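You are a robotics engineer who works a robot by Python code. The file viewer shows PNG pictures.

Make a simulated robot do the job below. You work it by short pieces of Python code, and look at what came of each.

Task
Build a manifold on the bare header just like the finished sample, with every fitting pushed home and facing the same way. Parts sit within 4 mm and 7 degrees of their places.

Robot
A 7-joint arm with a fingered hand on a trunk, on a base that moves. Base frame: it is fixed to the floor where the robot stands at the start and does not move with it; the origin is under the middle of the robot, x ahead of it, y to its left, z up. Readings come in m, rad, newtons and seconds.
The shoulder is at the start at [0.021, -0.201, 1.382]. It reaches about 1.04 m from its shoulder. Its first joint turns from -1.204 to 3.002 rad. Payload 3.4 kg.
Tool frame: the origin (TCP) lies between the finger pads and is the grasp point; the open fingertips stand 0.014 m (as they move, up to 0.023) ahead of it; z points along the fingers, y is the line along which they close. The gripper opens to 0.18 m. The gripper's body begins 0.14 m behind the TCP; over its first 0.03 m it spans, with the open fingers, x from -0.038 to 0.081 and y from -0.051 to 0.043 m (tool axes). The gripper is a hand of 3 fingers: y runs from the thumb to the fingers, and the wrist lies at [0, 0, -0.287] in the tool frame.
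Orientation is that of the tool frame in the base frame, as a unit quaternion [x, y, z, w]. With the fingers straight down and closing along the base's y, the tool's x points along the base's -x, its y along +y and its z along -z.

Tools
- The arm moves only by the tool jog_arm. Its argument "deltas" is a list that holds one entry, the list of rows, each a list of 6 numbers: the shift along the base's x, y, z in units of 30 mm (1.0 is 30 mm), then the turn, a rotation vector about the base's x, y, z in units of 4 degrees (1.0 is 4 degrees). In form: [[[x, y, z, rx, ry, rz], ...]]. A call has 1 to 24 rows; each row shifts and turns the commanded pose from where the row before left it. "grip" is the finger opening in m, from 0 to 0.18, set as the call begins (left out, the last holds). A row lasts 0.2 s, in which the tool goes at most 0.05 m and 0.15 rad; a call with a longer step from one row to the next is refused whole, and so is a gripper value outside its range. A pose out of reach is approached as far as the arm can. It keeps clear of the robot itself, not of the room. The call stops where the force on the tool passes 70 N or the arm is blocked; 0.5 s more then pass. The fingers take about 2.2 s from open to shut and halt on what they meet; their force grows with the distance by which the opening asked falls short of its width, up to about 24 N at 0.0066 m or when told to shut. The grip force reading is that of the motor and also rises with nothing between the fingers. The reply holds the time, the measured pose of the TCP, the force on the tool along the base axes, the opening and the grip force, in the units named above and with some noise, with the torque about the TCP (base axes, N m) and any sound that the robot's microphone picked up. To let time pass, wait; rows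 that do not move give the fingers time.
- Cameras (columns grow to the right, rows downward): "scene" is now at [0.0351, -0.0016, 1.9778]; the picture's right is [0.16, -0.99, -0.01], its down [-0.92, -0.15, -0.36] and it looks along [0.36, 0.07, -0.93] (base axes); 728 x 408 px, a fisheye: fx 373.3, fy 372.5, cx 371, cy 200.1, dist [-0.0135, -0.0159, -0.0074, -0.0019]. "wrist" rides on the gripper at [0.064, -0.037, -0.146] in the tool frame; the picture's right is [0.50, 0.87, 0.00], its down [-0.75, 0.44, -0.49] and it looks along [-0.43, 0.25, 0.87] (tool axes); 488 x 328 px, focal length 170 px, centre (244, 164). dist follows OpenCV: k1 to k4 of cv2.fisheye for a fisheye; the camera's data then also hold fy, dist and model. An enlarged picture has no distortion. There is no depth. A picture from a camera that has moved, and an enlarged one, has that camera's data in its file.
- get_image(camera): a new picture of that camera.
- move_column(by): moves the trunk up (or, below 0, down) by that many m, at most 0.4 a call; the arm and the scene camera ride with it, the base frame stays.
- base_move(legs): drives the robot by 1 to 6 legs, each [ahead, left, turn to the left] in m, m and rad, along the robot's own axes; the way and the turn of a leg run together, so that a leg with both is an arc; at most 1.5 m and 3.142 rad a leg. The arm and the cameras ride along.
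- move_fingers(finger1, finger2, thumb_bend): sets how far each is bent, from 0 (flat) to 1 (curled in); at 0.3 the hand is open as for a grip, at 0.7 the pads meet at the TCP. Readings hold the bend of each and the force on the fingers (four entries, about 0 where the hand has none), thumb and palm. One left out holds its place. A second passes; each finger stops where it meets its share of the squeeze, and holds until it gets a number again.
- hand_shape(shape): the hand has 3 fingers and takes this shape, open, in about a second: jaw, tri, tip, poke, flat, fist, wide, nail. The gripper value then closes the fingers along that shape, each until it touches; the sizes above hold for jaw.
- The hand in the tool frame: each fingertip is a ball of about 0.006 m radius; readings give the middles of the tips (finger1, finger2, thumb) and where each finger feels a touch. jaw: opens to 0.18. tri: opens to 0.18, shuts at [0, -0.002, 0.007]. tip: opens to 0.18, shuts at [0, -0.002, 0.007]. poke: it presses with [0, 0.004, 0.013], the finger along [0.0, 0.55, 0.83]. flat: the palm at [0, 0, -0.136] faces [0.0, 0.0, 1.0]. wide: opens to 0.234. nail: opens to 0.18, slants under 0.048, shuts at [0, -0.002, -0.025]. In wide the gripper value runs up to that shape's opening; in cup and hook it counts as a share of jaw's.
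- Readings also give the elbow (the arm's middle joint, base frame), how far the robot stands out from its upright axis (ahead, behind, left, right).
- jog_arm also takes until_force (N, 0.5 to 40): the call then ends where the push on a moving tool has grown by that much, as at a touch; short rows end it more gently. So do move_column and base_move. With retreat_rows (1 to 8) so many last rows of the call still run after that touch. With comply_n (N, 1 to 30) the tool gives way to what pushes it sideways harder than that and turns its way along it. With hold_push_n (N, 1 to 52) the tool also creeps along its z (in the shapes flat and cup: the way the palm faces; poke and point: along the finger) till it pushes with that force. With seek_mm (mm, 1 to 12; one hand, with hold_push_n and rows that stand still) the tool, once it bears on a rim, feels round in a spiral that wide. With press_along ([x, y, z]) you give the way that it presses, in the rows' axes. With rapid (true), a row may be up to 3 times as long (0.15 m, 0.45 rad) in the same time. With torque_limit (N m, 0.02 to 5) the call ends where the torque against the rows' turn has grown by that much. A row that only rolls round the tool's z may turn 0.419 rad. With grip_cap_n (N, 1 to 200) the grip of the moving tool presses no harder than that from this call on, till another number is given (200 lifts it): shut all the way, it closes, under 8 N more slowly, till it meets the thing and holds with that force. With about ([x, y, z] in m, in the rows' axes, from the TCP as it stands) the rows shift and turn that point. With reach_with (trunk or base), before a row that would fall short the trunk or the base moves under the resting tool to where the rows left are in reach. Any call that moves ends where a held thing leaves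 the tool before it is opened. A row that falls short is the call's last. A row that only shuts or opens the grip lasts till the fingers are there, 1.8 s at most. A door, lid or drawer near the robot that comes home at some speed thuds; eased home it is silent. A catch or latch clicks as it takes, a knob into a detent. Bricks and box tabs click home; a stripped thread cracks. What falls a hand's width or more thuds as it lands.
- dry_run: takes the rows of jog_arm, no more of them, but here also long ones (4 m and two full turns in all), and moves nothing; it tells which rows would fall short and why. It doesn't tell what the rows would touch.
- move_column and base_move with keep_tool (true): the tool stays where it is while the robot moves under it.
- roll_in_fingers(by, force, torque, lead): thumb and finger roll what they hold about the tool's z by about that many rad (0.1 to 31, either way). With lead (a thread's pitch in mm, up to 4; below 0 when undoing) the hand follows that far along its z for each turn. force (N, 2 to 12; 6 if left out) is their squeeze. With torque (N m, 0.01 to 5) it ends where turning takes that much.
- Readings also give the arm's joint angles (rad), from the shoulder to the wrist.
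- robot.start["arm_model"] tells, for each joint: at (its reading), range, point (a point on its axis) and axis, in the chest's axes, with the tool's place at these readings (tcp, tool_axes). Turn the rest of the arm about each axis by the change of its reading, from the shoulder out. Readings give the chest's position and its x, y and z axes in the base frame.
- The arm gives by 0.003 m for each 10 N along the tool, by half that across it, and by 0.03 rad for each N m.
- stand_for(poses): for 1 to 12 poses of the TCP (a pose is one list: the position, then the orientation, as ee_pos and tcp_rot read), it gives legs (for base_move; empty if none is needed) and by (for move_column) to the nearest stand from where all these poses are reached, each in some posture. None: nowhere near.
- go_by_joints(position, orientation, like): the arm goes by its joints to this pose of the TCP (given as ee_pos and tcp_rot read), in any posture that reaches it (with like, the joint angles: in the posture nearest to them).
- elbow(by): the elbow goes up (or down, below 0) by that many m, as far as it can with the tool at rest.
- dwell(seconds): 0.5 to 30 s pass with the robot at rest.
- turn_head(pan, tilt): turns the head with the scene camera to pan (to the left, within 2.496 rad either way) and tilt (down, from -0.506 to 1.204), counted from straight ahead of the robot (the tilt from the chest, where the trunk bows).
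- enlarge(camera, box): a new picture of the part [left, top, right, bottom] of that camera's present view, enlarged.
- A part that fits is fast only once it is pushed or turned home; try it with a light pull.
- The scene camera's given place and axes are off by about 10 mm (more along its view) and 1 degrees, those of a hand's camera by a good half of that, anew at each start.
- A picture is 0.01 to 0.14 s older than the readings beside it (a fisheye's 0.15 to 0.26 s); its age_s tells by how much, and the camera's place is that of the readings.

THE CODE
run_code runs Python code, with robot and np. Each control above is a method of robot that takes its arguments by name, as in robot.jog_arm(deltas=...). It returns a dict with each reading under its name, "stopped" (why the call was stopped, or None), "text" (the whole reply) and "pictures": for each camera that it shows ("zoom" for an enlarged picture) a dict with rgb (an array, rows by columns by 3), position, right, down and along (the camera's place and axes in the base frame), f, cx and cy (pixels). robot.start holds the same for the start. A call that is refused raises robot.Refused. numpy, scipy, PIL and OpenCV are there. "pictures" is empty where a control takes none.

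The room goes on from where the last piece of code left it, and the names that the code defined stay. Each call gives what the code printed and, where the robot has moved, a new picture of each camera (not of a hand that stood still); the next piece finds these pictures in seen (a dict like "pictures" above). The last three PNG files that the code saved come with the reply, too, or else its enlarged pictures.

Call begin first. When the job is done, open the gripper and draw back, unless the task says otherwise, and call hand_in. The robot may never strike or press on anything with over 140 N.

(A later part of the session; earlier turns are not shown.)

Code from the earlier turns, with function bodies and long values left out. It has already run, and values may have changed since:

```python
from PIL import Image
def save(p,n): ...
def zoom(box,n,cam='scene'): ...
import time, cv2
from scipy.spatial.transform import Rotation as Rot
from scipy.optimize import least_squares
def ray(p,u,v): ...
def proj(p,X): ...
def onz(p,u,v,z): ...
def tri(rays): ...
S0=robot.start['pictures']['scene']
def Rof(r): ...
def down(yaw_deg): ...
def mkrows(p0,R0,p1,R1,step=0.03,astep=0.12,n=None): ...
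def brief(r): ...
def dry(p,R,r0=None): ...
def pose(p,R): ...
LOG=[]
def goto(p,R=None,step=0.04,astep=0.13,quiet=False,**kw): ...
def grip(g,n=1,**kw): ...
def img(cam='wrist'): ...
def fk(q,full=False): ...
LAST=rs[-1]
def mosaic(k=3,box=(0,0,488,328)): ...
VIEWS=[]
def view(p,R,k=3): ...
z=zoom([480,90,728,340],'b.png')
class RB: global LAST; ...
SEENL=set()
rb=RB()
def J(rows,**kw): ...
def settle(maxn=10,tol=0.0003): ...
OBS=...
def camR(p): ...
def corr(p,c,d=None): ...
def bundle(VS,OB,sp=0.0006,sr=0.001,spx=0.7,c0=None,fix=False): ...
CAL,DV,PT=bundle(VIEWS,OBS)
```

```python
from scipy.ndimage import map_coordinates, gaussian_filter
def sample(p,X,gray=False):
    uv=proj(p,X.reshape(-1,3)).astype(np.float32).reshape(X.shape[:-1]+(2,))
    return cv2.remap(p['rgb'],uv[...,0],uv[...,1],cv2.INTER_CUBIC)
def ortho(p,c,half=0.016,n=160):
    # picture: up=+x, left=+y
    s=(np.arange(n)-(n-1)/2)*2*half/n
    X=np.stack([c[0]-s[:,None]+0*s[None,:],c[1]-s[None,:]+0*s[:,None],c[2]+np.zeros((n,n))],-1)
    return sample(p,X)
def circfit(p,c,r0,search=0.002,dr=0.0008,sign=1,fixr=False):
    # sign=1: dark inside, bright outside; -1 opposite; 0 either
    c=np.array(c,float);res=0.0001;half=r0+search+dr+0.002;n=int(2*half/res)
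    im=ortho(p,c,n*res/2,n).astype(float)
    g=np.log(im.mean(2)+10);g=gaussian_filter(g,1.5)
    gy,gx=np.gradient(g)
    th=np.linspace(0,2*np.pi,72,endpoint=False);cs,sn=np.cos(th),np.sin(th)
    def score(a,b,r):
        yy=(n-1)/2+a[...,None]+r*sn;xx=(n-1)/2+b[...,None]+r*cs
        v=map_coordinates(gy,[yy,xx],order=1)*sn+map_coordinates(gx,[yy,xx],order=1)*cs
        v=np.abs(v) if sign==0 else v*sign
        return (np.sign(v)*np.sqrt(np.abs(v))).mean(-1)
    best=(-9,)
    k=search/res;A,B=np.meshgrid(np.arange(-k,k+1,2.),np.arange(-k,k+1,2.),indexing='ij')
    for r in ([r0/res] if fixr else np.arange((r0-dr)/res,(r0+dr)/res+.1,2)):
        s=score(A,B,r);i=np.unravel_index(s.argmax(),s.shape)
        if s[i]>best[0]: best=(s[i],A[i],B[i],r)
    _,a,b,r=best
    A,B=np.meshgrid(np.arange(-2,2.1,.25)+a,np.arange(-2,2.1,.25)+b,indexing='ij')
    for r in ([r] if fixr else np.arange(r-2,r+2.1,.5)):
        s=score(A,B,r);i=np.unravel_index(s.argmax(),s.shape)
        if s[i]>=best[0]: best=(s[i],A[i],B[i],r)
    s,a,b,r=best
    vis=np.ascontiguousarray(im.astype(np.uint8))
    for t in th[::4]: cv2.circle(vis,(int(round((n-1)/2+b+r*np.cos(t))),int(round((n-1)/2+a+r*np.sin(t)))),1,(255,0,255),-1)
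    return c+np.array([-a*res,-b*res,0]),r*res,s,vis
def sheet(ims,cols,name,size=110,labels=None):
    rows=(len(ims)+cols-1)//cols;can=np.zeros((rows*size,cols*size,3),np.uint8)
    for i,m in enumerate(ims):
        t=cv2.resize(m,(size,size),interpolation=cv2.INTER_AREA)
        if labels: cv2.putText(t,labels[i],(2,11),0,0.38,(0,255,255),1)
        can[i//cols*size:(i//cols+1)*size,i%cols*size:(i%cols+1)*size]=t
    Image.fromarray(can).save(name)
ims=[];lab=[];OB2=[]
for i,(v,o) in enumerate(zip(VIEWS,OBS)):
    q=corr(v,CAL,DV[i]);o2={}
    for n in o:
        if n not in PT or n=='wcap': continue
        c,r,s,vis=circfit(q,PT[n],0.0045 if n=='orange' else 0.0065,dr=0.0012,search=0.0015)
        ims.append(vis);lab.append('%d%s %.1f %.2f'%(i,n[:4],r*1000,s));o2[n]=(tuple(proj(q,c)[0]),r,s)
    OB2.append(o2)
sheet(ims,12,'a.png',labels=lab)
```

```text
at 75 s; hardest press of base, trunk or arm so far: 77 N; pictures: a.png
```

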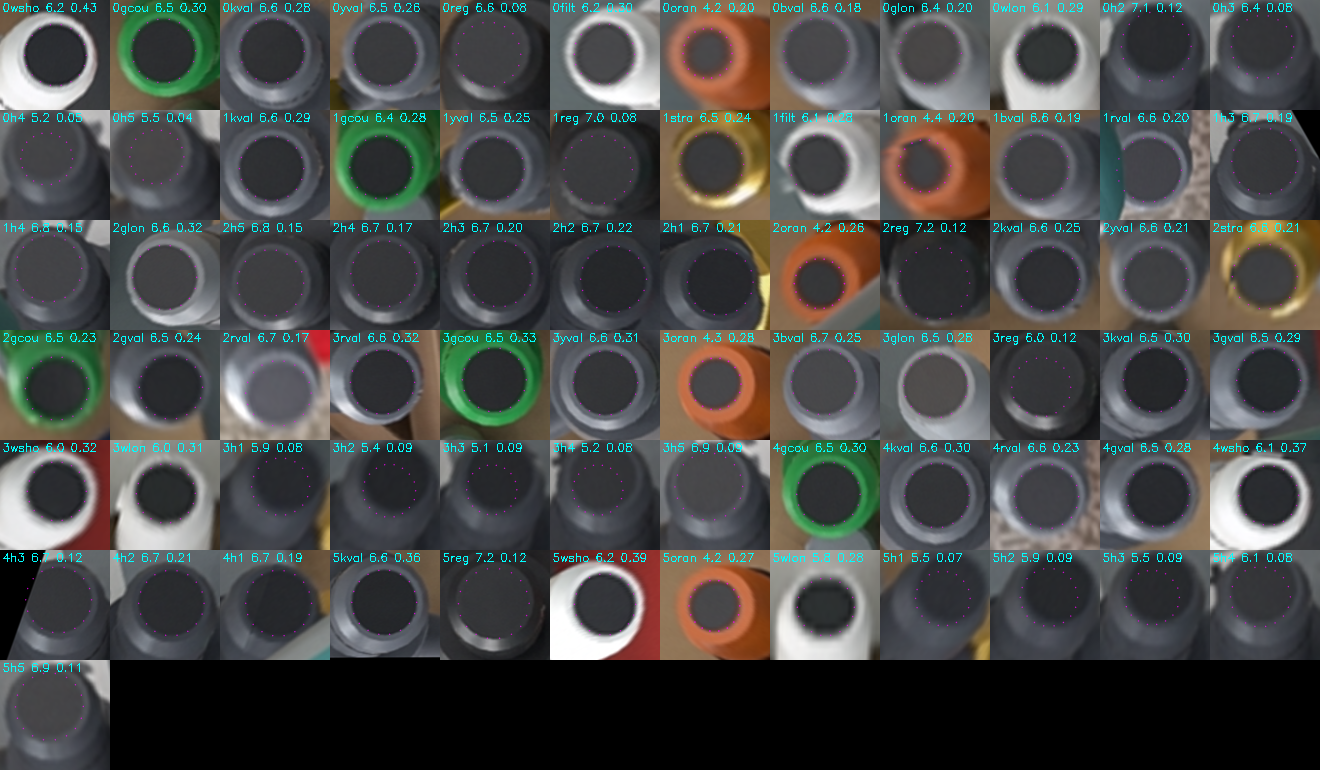

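```python
OB3=[{n:x[0] for n,x in o.items() if x[2]>0.145} for o in OB2]
CAL,DV,PT2=bundle(VIEWS,OB3,spx=0.3,sp=0.0004,sr=0.0008)
for n in PT2: print(n,PT2[n],PT2[n]-PT[n])
PT.update(PT2)
import pickle
pickle.dump((VIEWS,OB3,CAL,PT),open('cal.pkl','wb'))
```

```text
rms px 0.0782695077709407 c [-0.0015 -0.0006  0.0058  0.0042 -0.0023 -0.0039  0.0017]
[[-0.      0.0002 -0.0001 -0.0004  0.      0.0003]
 [-0.0003  0.0003 -0.0006  0.001   0.0001  0.0011]
 [ 0.0003 -0.0001  0.0003 -0.0009 -0.0003 -0.0006]
 [-0.0002 -0.0001  0.0007  0.0001  0.0002  0.0002]
 [ 0.0002  0.0001 -0.0001  0.      0.0002 -0.0005]
 [ 0.     -0.0003 -0.0001  0.0001 -0.     -0.0002]]
sd c [0.0003 0.001  0.0014 0.0009 0.0017 0.0025 0.0019]
bvalve [0.6104 0.3047 0.9349] [-0.0001 -0.0009 -0.0004]
filt [0.525  0.3636 0.9352] [ 0.0007  0.0019 -0.0039]
gcoup [0.4441 0.1092 0.922 ] [ 0.      0.0005 -0.0031]
glong [0.6887 0.3603 0.9537] [ 0.0009  0.0006 -0.0031]
gvalve [ 0.5056 -0.0935  0.9347] [-0.0004 -0.0002 -0.0024]
h1 [ 0.7482 -0.0655  0.924 ] [-0.0021  0.0009  0.0014]
h2 [0.7312 0.0068 0.9239] [-0.001  -0.0007  0.0008]
h3 [0.7141 0.079  0.9242] [ 0.0006 -0.0006  0.0003]
h4 [0.6971 0.1513 0.9242] [ 0.0009 -0.0001  0.0006]
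kvalve [0.5372 0.0789 0.9348] [ 0.0001  0.0002 -0.0019]
orange [0.584  0.3588 0.9143] [ 0.0004  0.0003 -0.0021]
rvalve [ 0.3785 -0.0198  0.9347] [-0.0011  0.0004 -0.0032]
strain [0.4408 0.2559 0.9346] [ 0.0008  0.0007 -0.0034]
wlong [0.8343 0.1222 0.9535] [ 0.002  -0.0011 -0.0048]
wshort [ 0.6258 -0.1028  0.9222] [ 0.0006 -0.0027 -0.0055]
yvalve [0.4758 0.1775 0.935 ] [-0.0002  0.0005 -0.0033]
at 75 s; hardest press of base, trunk or arm so far: 77 N; pictures: none, as the robot has not moved
```

```python
CV=[corr(v,CAL,d) for v,d in zip(VIEWS,DV)]
def T(*obs):
    X,e=tri([ray(CV[i],u,v) for i,u,v in obs]);return X,np.round(np.array(e)*1000,1)
print('board far-left',T((0,846,752),(3,1380,406),(5,1090,453)))
print('board far-right',T((4,1346,296),(5,470,506)))
print('label corner',T((1,1041,217),(3,400,198),(4,590,428)))
print('plate corner',T((0,832,539),(1,519,424),(2,525,301),(3,1008,305),(5,919,221)))
print('peg',T((0,709,215),(1,821,230),(4,692,273),(3,612,309)))
print('wcap',T((0,903,460),(1,630,467),(2,551,435),(3,944,182)))
print('reg',T((0,819,432),(1,653,390),(2,656,464),(3,826,289),(5,760,87)))
print('bcoup',T((1,985,429),(0,1010,-10)))
print('relief',T((0,1312,326),(1,791,673),(2,429,650)))
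print('sprink',T((2,965,631),(4,649,522),(1,1166,45)))
print('gauge',T((1,985,186),(2,875,598),(4,645,402)))
print('union socket',T((0,1029,682),(1,434,641),(2,112,250),(5,1355,219)))
print('check socket',T((0,1296,416),(2,338,594)))
def vprof(p,c,z0,z1,hw=0.05,res=0.0004,n=None,grid=True):
    if n is None:
        n=np.array(c[:2])-p['position'][:2];n=n/np.linalg.norm(n)
    e=np.array([n[1],-n[0],0]);s=np.arange(-hw,hw,res);z=np.arange(z1,z0,-res)
    X=np.array([c[0],c[1],0])+s[None,:,None]*e+z[:,None,None]*np.array([0,0,1.])
    im=np.ascontiguousarray(sample(p,X))
    if grid:
        for zz in np.arange(np.ceil(z0*100)/100,z1,0.01):
            y=int(round((z1-zz)/res));cv2.line(im,(0,y),(8,y),(255,255,0),1);cv2.putText(im,'%d'%round(zz*1000),(9,y+4),0,0.32,(255,255,0),1)
        for ss in np.arange(-0.04,0.041,0.01):
            x=int(round((ss+hw)/res));cv2.line(im,(x,im.shape[0]-8-(6 if abs(ss)<1e-6 else 0)),(x,im.shape[0]),(255,255,0),1)
    return im
ims=[vprof(CV[i],PT[n],0.83,0.97,hw=0.035,res=0.0003) for i,n in [(5,'wlong'),(3,'wshort'),(0,'filt'),(2,'rvalve'),(2,'strain'),(1,'orange')]]
Image.fromarray(np.hstack(ims)).save('a.png')
```

```text
board far-left (array([0.7979, 0.4378, 0.8709]), array([1.2, 0.9, 0.7]))
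board far-right (array([ 0.8857, -0.1051,  0.8588]), array([0.7, 0.7]))
label corner (array([ 0.3998, -0.024 ,  0.8657]), array([0.7, 0.5, 0.7]))
plate corner (array([0.6194, 0.2488, 0.8706]), array([0.7, 1.5, 0.4, 0.9, 0.7]))
peg (array([0.5059, 0.0454, 0.8717]), array([0.3, 0.2, 0.2, 0.2]))
wcap (array([0.539 , 0.2315, 0.8865]), array([0.2, 0.4, 0.1, 0.6]))
reg (array([0.5491, 0.1568, 0.9309]), array([0.6, 1.1, 0.5, 1.9, 0.5]))
bcoup (array([0.3744, 0.088 , 0.9289]), array([3.7, 3.7]))
relief (array([0.3465, 0.3284, 0.9072]), array([1.3, 1.3, 0.3]))
sprink (array([ 0.4205, -0.0918,  0.9014]), array([0.8, 1.2, 1.5]))
gauge (array([ 0.4584, -0.0056,  0.919 ]), array([1.7, 1.1, 1.7]))
union socket (array([0.6166, 0.4804, 0.8775]), array([2.5, 2.4, 0.5, 1.1]))
check socket (array([0.3575, 0.4221, 0.8668]), array([0.3, 0.3]))
at 75 s; hardest press of base, trunk or arm so far: 77 N; pictures: a.png
```

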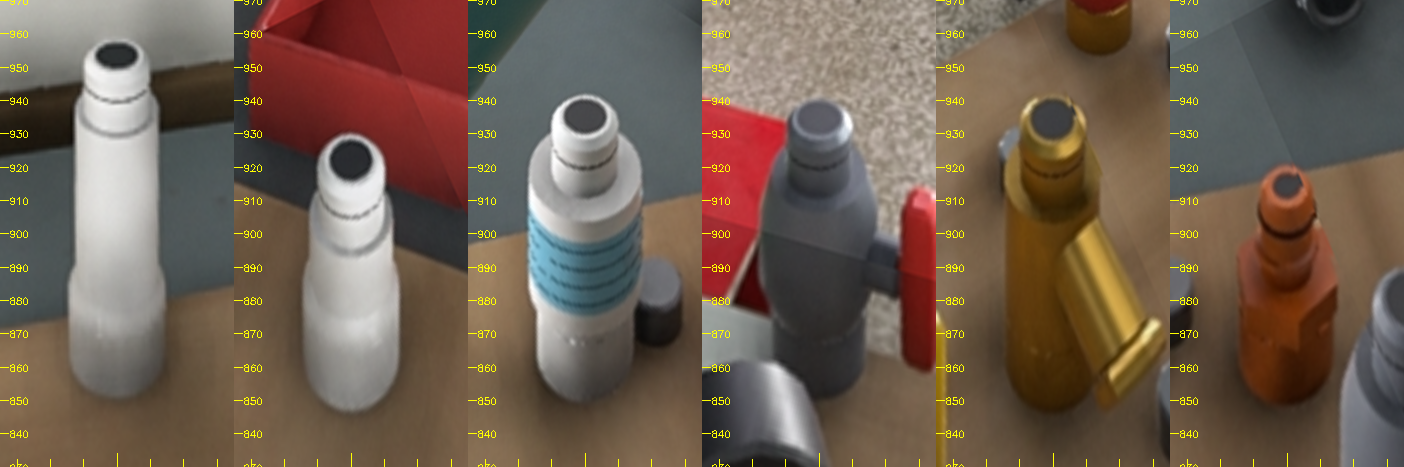

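```python
def goto(p,R=None,step=0.025,astep=0.09,quiet=False,**kw):
    r=LAST
    R=R if R is not None else Rof(r)
    rows=mkrows(r['ee_pos'],Rof(r),p,R,step,astep)
    while rows:
        r=J(rows[:24],**kw);rows=rows[24:]
        if r['stopped']: break
    if not quiet or r['stopped']: brief(r)
    return r
goto([0.5,0.1,1.15],down(0));settle()
r=rb.base_move(legs=[[-0.01,0.27,0]]);settle();print(LAST['robot x, y, heading'],LAST['chest position']);brief(LAST)
```

```text
>> hardest press of base, trunk or arm so far: 77 N
  >> stops so far: 1
t 77.4 pos [0.5003 0.1009 1.1494] z [ 0.    -0.002 -1.   ] yaw 0.2 F [-0.1, -0.6, -0.3] open 0.1802 gf 0.0 stop None
[-0.0039, 0.4472, 0.132] [0.0034, 0.4433, 1.3787]
t 86.9 pos [0.4538 0.365  1.1488] z [ 0.     0.002 -1.   ] yaw -0.0 F [-0.2, -0.1, 0.2] open 0.1802 gf 0.0 stop None
at 87 s; hardest press of base, trunk or arm so far: 77 N; pictures: scene, wrist
```

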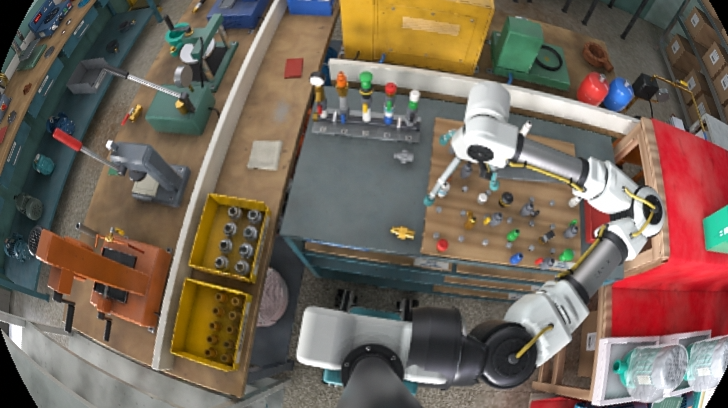

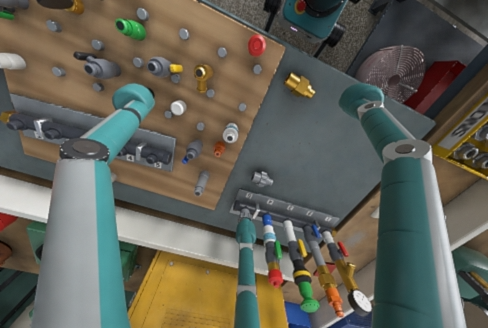

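```python
def tilt(R,az,deg):
    a=np.radians(az);return Rot.from_rotvec(np.radians(deg)*np.array([np.sin(a),-np.cos(a),0]))*R
Ra=tilt(down(-18),12,40)
print(Ra.as_matrix()[:,2]);print(dry([0.53,0.60,1.06],Ra));print(dry([0.55,0.56,1.06],Ra));print(dry([0.68,0.62,1.21],down(0)))
```

```text
[ 0.6287  0.1336 -0.766 ]
every row is in reach
fingertips at the last pose, as now bent (base frame): [[0.483, 0.676, 1.024], [0.608, 0.617, 1.117], [0.516, 0.513, 1.025]]
every row is in reach
fingertips at the last pose, as now bent (base frame): [[0.502, 0.636, 1.024], [0.628, 0.577, 1.117], [0.536, 0.473, 1.025]]
every row is in reach
fingertips at the last pose, as now bent (base frame): [[0.597, 0.669, 1.203], [0.764, 0.669, 1.203], [0.681, 0.525, 1.204]]
at 87 s; hardest press of base, trunk or arm so far: 77 N; pictures: scene, wrist
```

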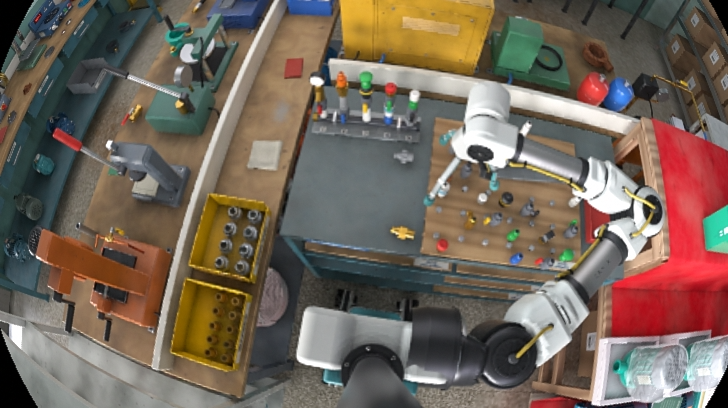

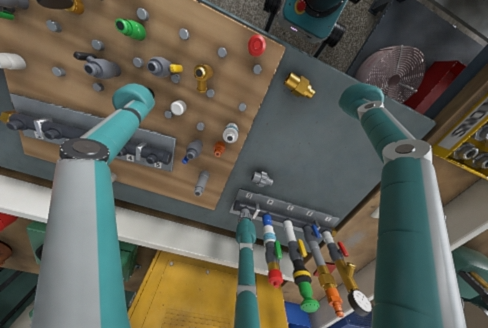

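```python
def view(p,R,k=3,box=(0,0,488,328)):
    r=goto(p,R)
    assert not r['stopped']
    settle();m=corr(mosaic(k,box),CAL);return m
def savef(m,n,flip=True):
    Image.fromarray(m['rgb'][::-1,::-1] if flip else m['rgb']).save(n)
SV=[view([0.52,0.60,1.06],Ra)];savef(SV[0],'a.png');print(LAST['joint angles'],LAST['elbow'])
```

```text
t 89.9 pos [0.5201 0.601  1.0612] z [ 0.6295  0.1287 -0.7663] yaw -11.9 F [-0.2, 0.5, 0.0] open 0.1802 gf 0.0 stop None
[1.396, 0.319, -1.841, 2.176, 0.572, -1.613, 0.824] [0.422, 0.2106, 1.3119]
at 91 s; hardest press of base, trunk or arm so far: 77 N; pictures: scene, wrist, a.png
```

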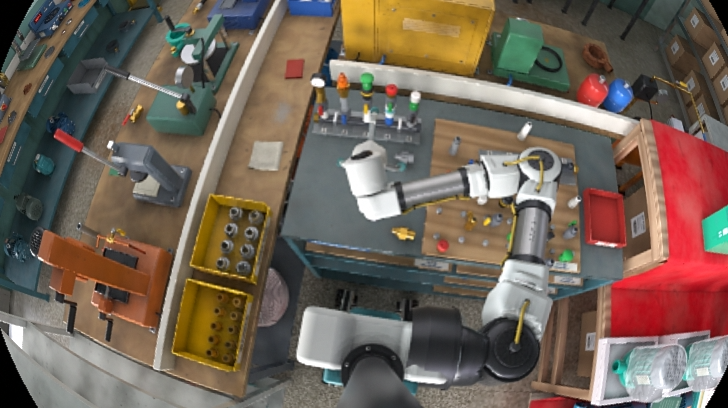

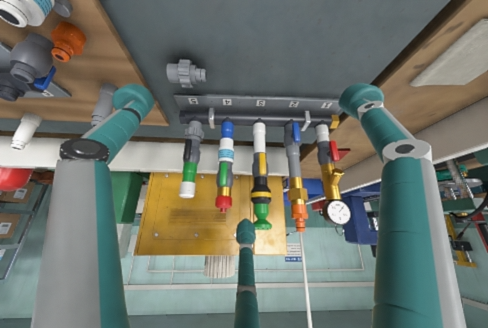

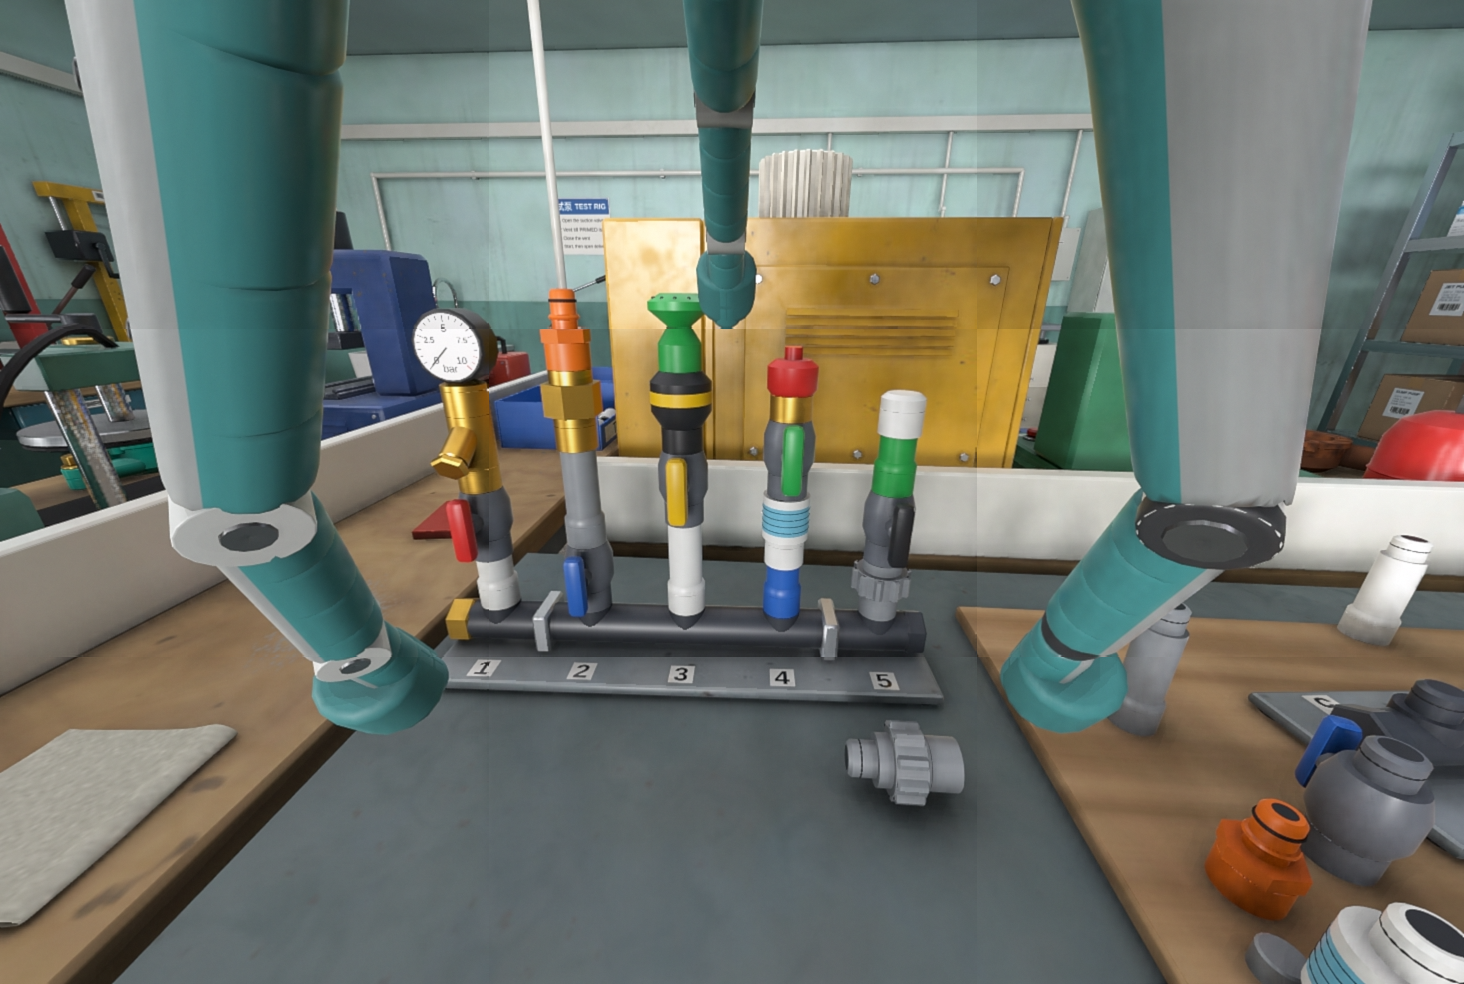

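```python
def crop(m,box,k,n,flip=False):
    a=m['rgb'][int(box[1]*k):int(box[3]*k),int(box[0]*k):int(box[2]*k)]
    Image.fromarray(a[::-1,::-1] if flip else a).save(n)
bx=(160,50,360,240)
SV.append(corr(mosaic(6,bx),CAL));crop(SV[-1],bx,6,'a.png',True)
goto([0.52,0.58,1.22],down(-18))
SV.append(view([0.66,0.63,1.22],down(-18),k=4));savef(SV[-1],'b.png');print(LAST['joint angles'])
```

```text
t 93.2 pos [0.5204 0.5808 1.22  ] z [-0.0023 -0.0017 -1.    ] yaw -17.9 F [-0.3, 0.2, 0.2] open 0.1802 gf 0.0 stop None
t 95.9 pos [0.6599 0.6306 1.2188] z [ 0.  0. -1.] yaw -18.2 F [-0.9, -0.4, -0.1] open 0.1802 gf 0.1 stop None
[1.695, -0.061, -1.433, 0.916, 1.585, -1.747, -0.134]
at 97 s; hardest press of base, trunk or arm so far: 77 N; pictures: scene, wrist, a.png, b.png
```

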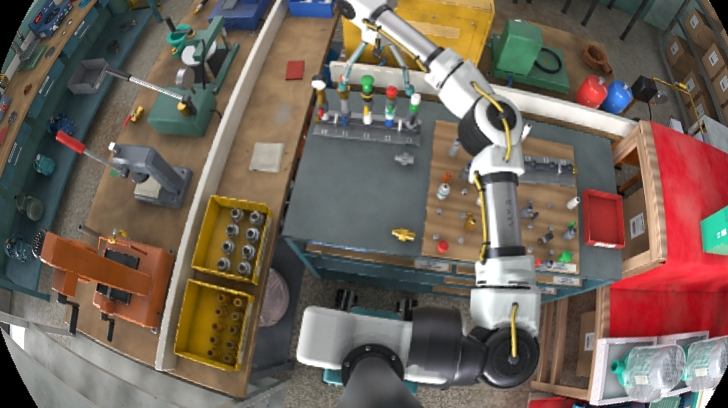

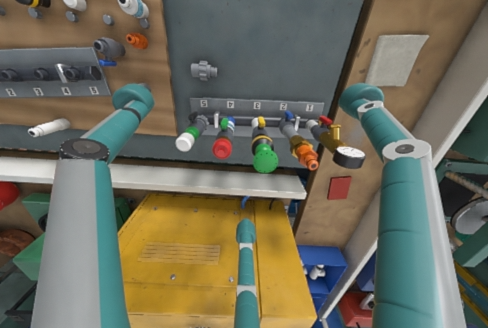

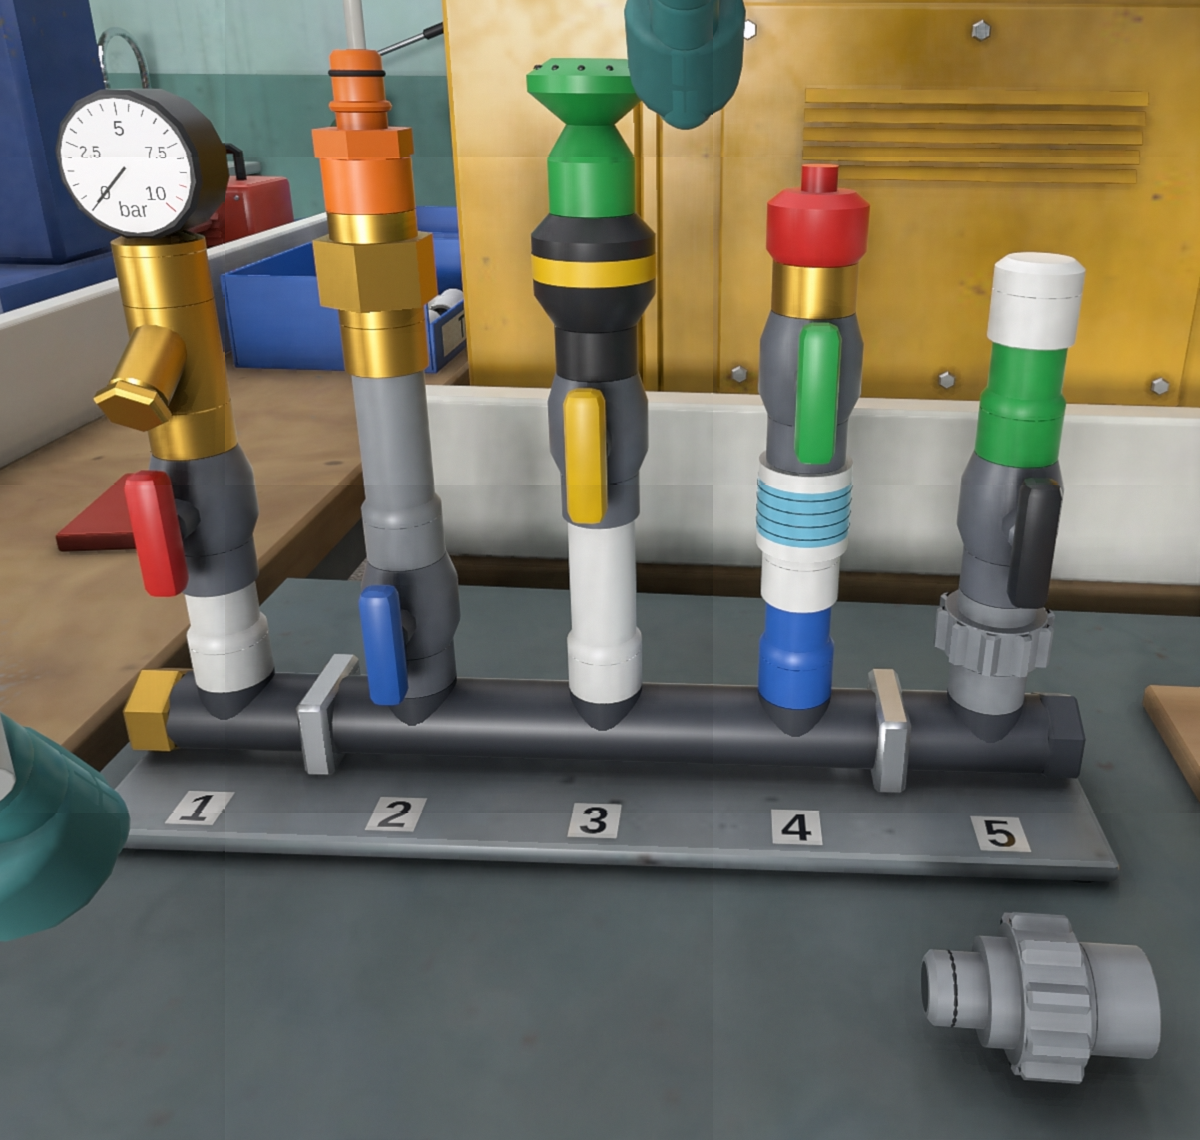

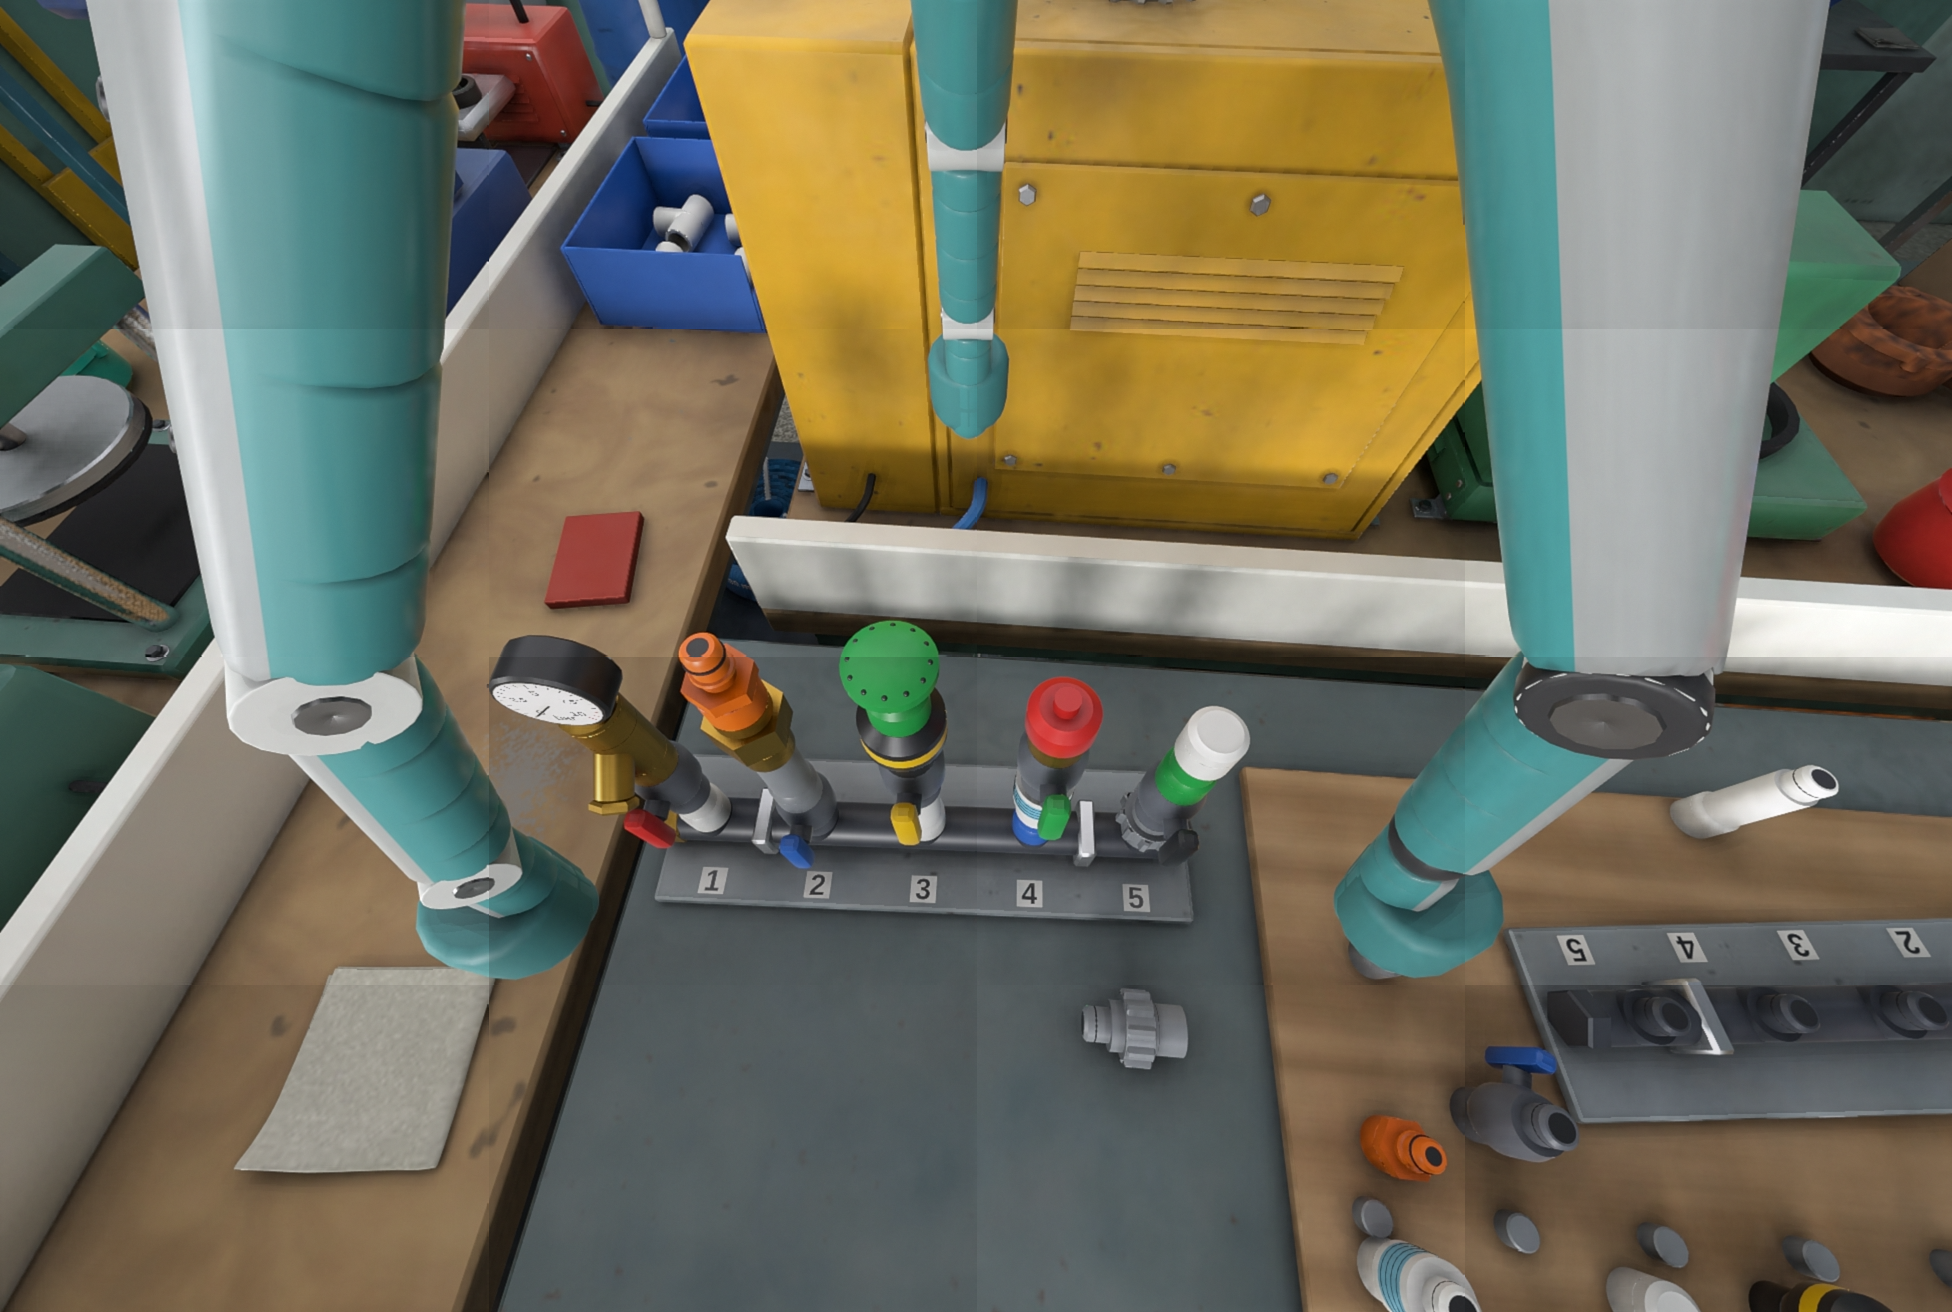

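```python
def r1(a,b): return ray(SV[1],2159-a,1439-b)
def r2(a,b): return ray(SV[2],1951-a,1311-b)
def TT(a,b):
    X,e=tri([r1(*a),r2(*b)]);return X,round(e[0]*1000,1)
S={}
for n,a,b in [('orange',(355,50),(701,649)),('sprink',(583,62),(889,659)),('relief',(820,166),(1068,695)),('cap',(1040,259),(1218,730)),
  ('l1',(201,808),(712,881)),('l2',(396,814),(817,885)),('l3',(594,821),(923,890)),('l4',(796,828),(1029,894)),('l5',(1000,835),(1136,898)),
  ('hred',(148,476),(637,820)),('hblue',(378,590),(790,843)),('hyel',(584,393),(902,811)),('hgreen',(820,326),(1057,803)),('hblack',(1045,484),(1187,838)),('dial',(124,166),(547,703)),('plug',(131,405),(610,812))]:
    S[n],e=TT(a,b);print(n,S[n],e)
d=S['l1']-S['l5'];ang=np.degrees(np.arctan2(d[1],d[0]));print('sample dir',ang,np.linalg.norm(d)/4)
es=d/np.linalg.norm(d);ns=np.array([-es[1],es[0],0]);print('front',ns)
ax3=(S['sprink']+S['orange']-es*0.0743+S['relief']+es*0.0743+S['cap']+es*0.1486)/4
for n,k in [('hred',2),('hblue',1),('hyel',0),('hgreen',-1),('hblack',-2),('dial',2),('plug',2)]:
    v=S[n]-ax3-es*k*0.0743;print(n,v@ns,v@es,np.degrees(np.arctan2(v@es,v@ns)))
ims=[vprof(SV[1],ax3+es*k*0.0743,0.88,1.17,hw=0.036,res=0.0003) for k in (2,1,0,-1,-2)]
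Image.fromarray(np.hstack(ims)).save('a.png')
sheet([ortho(SV[2],[*(ax3+es*0.0743)[:2],z],0.03,400) for z in (1.068,1.107)],2,'b.png',400)
```

```text
orange [0.697  0.7473 1.1271] 0.7
sprink [0.7096 0.6753 1.1242] 1.3
relief [0.725  0.6013 1.0932] 0.2
cap [0.7367 0.5278 1.0641] 0.2
l1 [0.6454 0.8146 0.861 ] 0.1
l2 [0.6583 0.7414 0.8609] 0.1
l3 [0.6706 0.6677 0.861 ] 0.4
l4 [0.6838 0.5941 0.8604] 0.3
l5 [0.6971 0.5202 0.8598] 0.4
hred [0.6518 0.8144 0.993 ] 0.4
hblue [0.6652 0.7421 0.9515] 0.5
hyel [0.6786 0.6695 1.0246] 0.0
hgreen [0.6913 0.5958 1.0479] 0.1
hblack [0.7039 0.5215 0.9965] 0.5
dial [0.6743 0.8212 1.0916] 0.1
plug [0.6487 0.8142 1.0192] 0.7
sample dir 99.97304819241243 0.07472230079938978
front [-0.9849 -0.1732  0.    ]
hred 0.03380026634620519 -0.00107861427945645 -1.8277690573747416
hblue 0.03307644640579754 -0.0004981188583536154 -0.8627876968451115
hyel 0.03243629088564491 0.00028508876022515634 0.5035705905737504
hgreen 0.03266067280002327 -6.049583968942589e-05 -0.10612617656683798
hblack 0.033118424968449245 -0.0013159589922415024 -2.2754479506648515
dial 0.01042882887456752 0.0021265471171994462 11.525204081659965
plug 0.03682955952895938 -0.0006326751715367663 -0.9841565437684773
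at 97 s; hardest press of base, trunk or arm so far: 77 N; pictures: a.png, b.png
```

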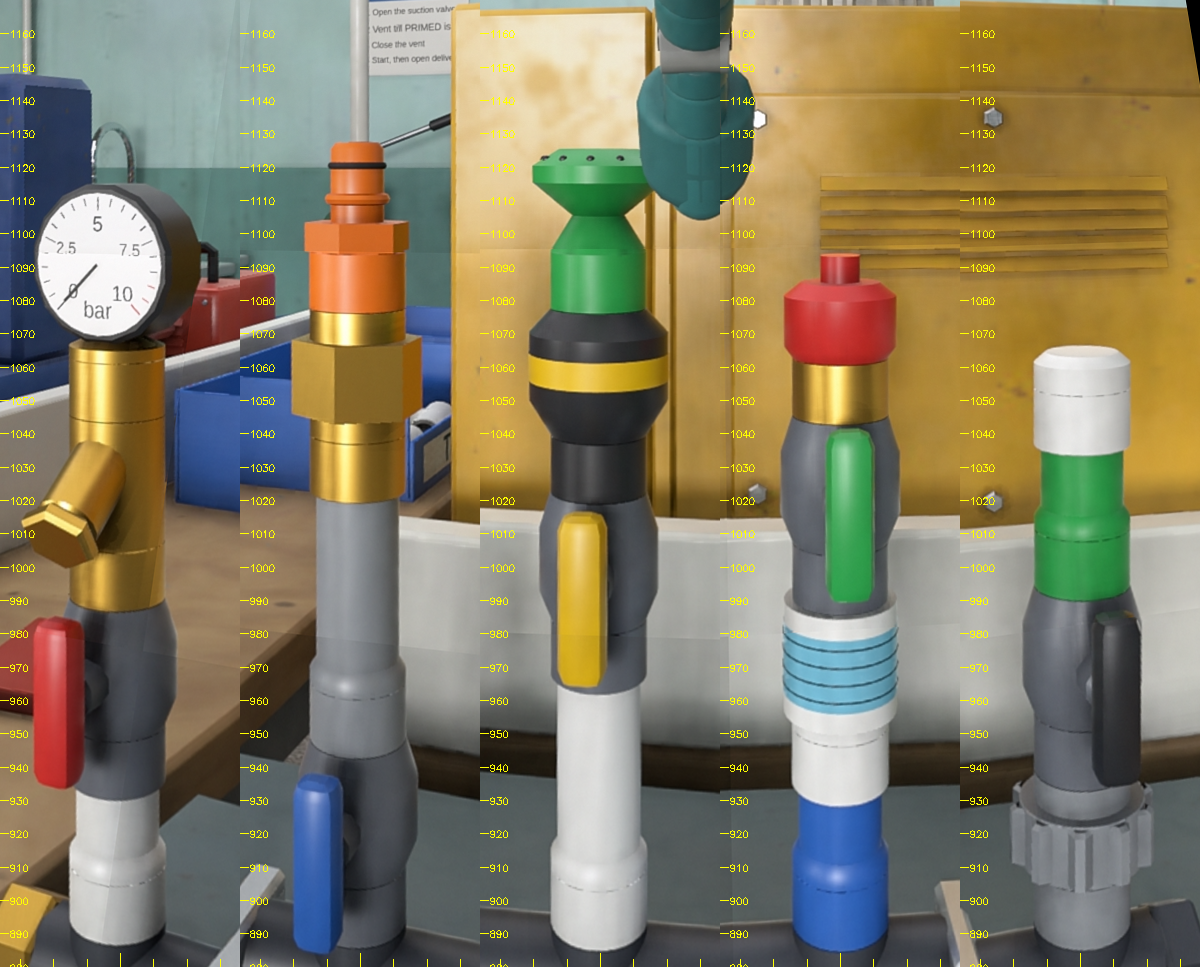

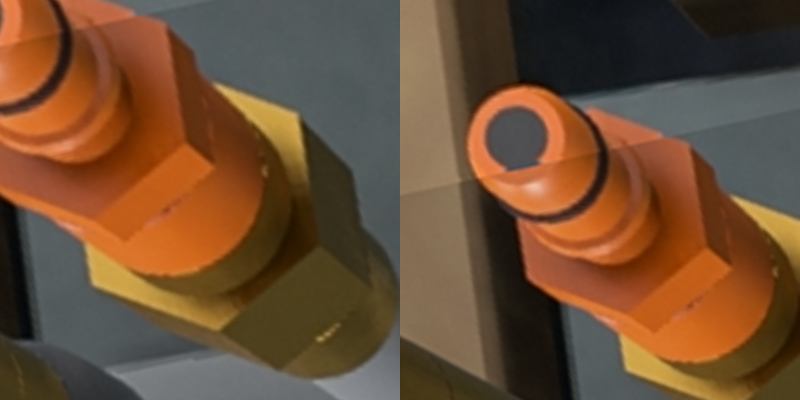

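```python
print(dry([0.33,0.52,1.15],down(-22)))
goto([0.45,0.55,1.22],down(-22))
bx=(122,0,366,109)
m=view([0.33,0.52,1.12],down(-22),k=4,box=bx);crop(m,bx,4,'a.png',True);GV=m;print(m['position'])
```

```text
every row is in reach
fingertips at the last pose, as now bent (base frame): [[0.271, 0.595, 1.142], [0.426, 0.531, 1.143], [0.294, 0.43, 1.144]]
t 99.5 pos [0.4494 0.5482 1.2207] z [ 0.0047  0.0032 -1.    ] yaw -22.3 F [-1.4, 0.0, -0.1] open 0.1802 gf 0.0 stop None
t 102.3 pos [0.3314 0.5202 1.1191] z [-0.0031 -0.0055 -1.    ] yaw -22.1 F [-0.9, 1.3, -0.2] open 0.1802 gf 0.0 stop None
[0.2608 0.5103 1.2588]
at 103 s; hardest press of base, trunk or arm so far: 77 N; pictures: scene, wrist, a.png
```

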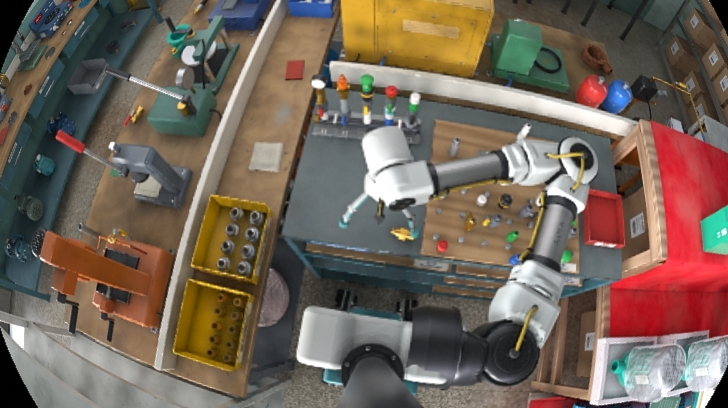

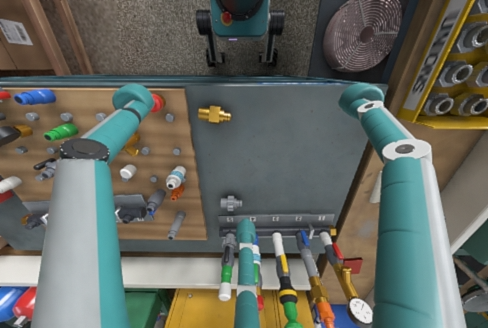

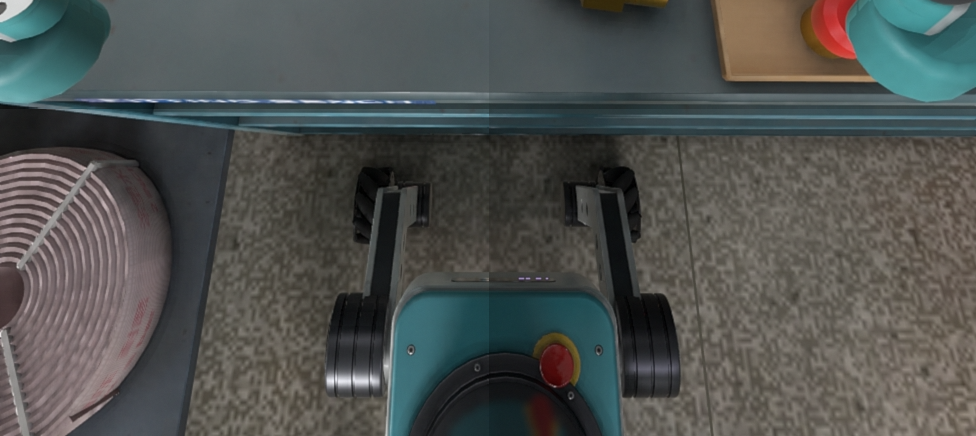

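```python
def drive_to(x,y,h=0.138):
    bx,by,bh=LAST['robot x, y, heading'];C=np.array(LAST['chest axes']);bh=np.arctan2(C[0,1],C[0,0])
    d=np.array([x-bx,y-by]);c,s=np.cos(bh),np.sin(bh)
    legs=[[float(c*d[0]+s*d[1]),float(-s*d[0]+c*d[1]),0.0]]
    if abs(h-bh)>0.02: legs.append([0,0,float(h-bh)])
    r=rb.base_move(legs=legs);rb.dwell(seconds=2.5);settle();print('base',LAST['robot x, y, heading'],LAST['chest position'])
    return r
goto([0.48,0.35,1.15],down(0))
drive_to(0.04,0.21)
def shot(c,k=6,size=None):
    # enlarged wrist picture around world point c
    w=corr(img(),CAL);u,v=proj(w,c)[0];W,H=488/k,328/k
    l=float(np.clip(u-W/2,0,488-W));t=float(np.clip(v-H/2,0,328-H))
    z=robot.enlarge(camera='wrist',box=[l,t,l+W,t+H])['pictures']['zoom']
    z=dict(z);z['cx']-=0.5;z['cy']-=0.5
    return corr(z,CAL)
ims=[];lab=[]
for n in ['kvalve','gcoup','wshort','h3']:
    z=shot(PT[n]);c,r,s,vis=circfit(z,PT[n],0.0065,search=0.008,dr=0.0004);print(n,c-PT[n],r,s);ims.append(vis);lab.append(n)
sheet(ims,4,'a.png',250,lab)
```

```text
t 105.8 pos [0.4785 0.3497 1.1511] z [ 0.002  0.004 -1.   ] yaw 0.2 F [-0.8, 0.9, -0.1] open 0.1802 gf 0.1 stop None
base [0.0439, 0.2172, 0.133] [0.0483, 0.2113, 1.3804]
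kvalve [-0.0006  0.001   0.    ] 0.0066500000000000005 0.32990104574134604
gcoup [-0.0007  0.0009  0.    ] 0.0066 0.3364566328665693
wshort [0.0076 0.0034 0.    ] 0.00605 0.054304621180007485
h3 [-0.      0.0012  0.    ] 0.0066500000000000005 0.18637167520750644
at 114 s; hardest press of base, trunk or arm so far: 77 N; pictures: scene, wrist, a.png
```

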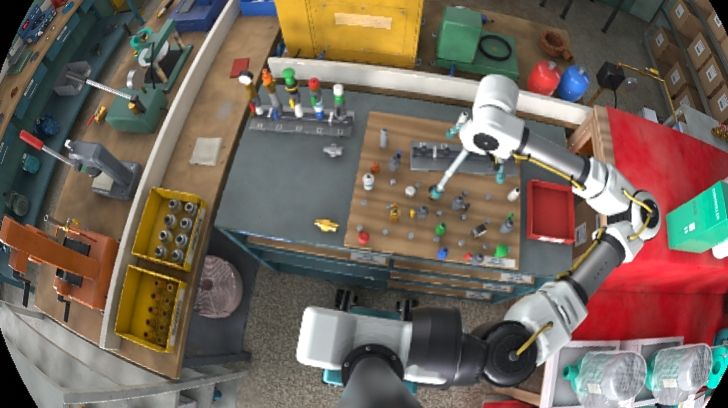

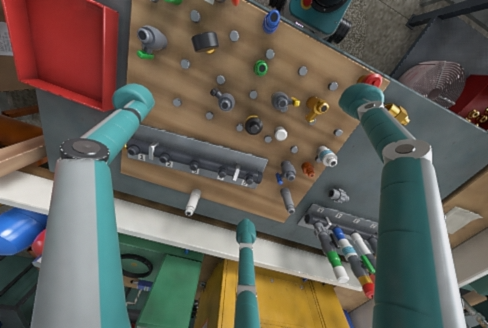

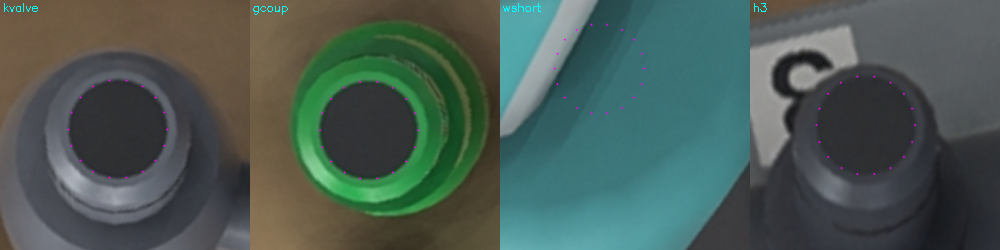

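```python
ZB=0.8655;SP=0.014
eh=(PT['h4']-PT['h1'])/3;eh[2]=0
PT['h5']=PT['h4']+eh
FRONT=np.degrees(np.arctan2(-eh[0],eh[1]));print(FRONT,PT['h5'])
# nominal camera mount in tool frame
_al=np.array([-0.4259,0.2459,0.8707]);_ri=np.array([0.5,0.8660,0.]);RCM=np.stack([_ri,np.cross(_al,_ri),_al],1);RCM=Rot.from_matrix(RCM).as_matrix()
PCM=np.array([0.0641,-0.0370,-0.146])
RCT=RCM@Rot.from_rotvec(CAL[3:6]).as_matrix();PCT=PCM+RCM@CAL[:3]
def toolof(z):
    R=camR(z)@RCT.T;return z['position']-R@PCT,R
def yawof(R):
    R=R.as_matrix() if isinstance(R,Rot) else R
    return np.degrees(np.arctan2(-R[0,1],R[1,1]))
YAW=[0.0]
def curyaw():
    y=yawof(Rof(LAST));return y+360*np.round((YAW[0]-y)/360)
def gov(p,yaw,step=0.025,ast=5.0,quiet=False,**kw):
    # vertical tool, yaw unwrapped
    y0=curyaw();p0=np.array(LAST['ee_pos']);p=np.array(p,float)
    n=max(1,int(np.ceil(max(np.linalg.norm(p-p0)/step,abs(yaw-y0)/ast))))
    rows=[];Rp=Rof(LAST);pp=p0
    for i in range(1,n+1):
        Ri=down(y0+(yaw-y0)*i/n);pi=p0+(p-p0)*i/n
        rows+=mkrows(pp,Rp,pi,Ri,n=1);Rp=Ri;pp=pi
    YAW[0]=yaw
    while rows:
        r=J(rows[:24],**kw);rows=rows[24:]
        if r['stopped']: break
    if not quiet or r['stopped']: brief(r)
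    if r['stopped'] and 'until_force' not in kw: raise RuntimeError('stopped')
    return r
def rel(d,n=None,step=0.01,rv=(0,0,0),**kw):
    d=np.array(d,float);n=n or max(1,int(np.ceil(np.linalg.norm(d)/step)))
    return J([list(d/n/0.03)+list(np.array(rv,float)/n/4)]*n,**kw)
def look(c,r0=0.0065,search=0.004,k=6,**kw):
    z=shot(c,k);cc,r,s,vis=circfit(z,c,r0,search=search,dr=0.0004,**kw);tp,R=toolof(z)
    print('look',cc,'r %.2f s %.2f'%(r*1000,s),'tool',tp,'in tool mm',R.T@(cc-tp)*1000)
    return cc,tp,R,z,vis,s
n='wshort';c=PT[n]
gov([c[0],c[1],1.05],43.3,grip=0.06)
gov([c[0],c[1],c[2]+0.03],43.3);settle()
cc,tp,R,z,vis,s=look(c);save(z,'a.png')
```

```text
13.272347143121724 [0.68   0.2236 0.9242]
t 116.9 pos [ 0.6251 -0.1027  1.0479] z [ 0.0045 -0.0004 -1.    ] yaw 43.5 F [-0.3, -0.1, -0.3] open 0.061 gf 0.0 stop None
t 118.3 pos [ 0.6256 -0.1017  0.9548] z [-0.0019 -0.0007 -1.    ] yaw 43.4 F [0.4, -0.4, 0.9] open 0.061 gf 0.1 stop None
look [ 0.625  -0.1053  0.9222] r 6.55 s 0.50 tool [ 0.625  -0.1013  0.9539] in tool mm [ 2.6784 -2.8677 31.6777]
at 119 s; hardest press of base, trunk or arm so far: 77 N; pictures: scene, wrist, a.png
```

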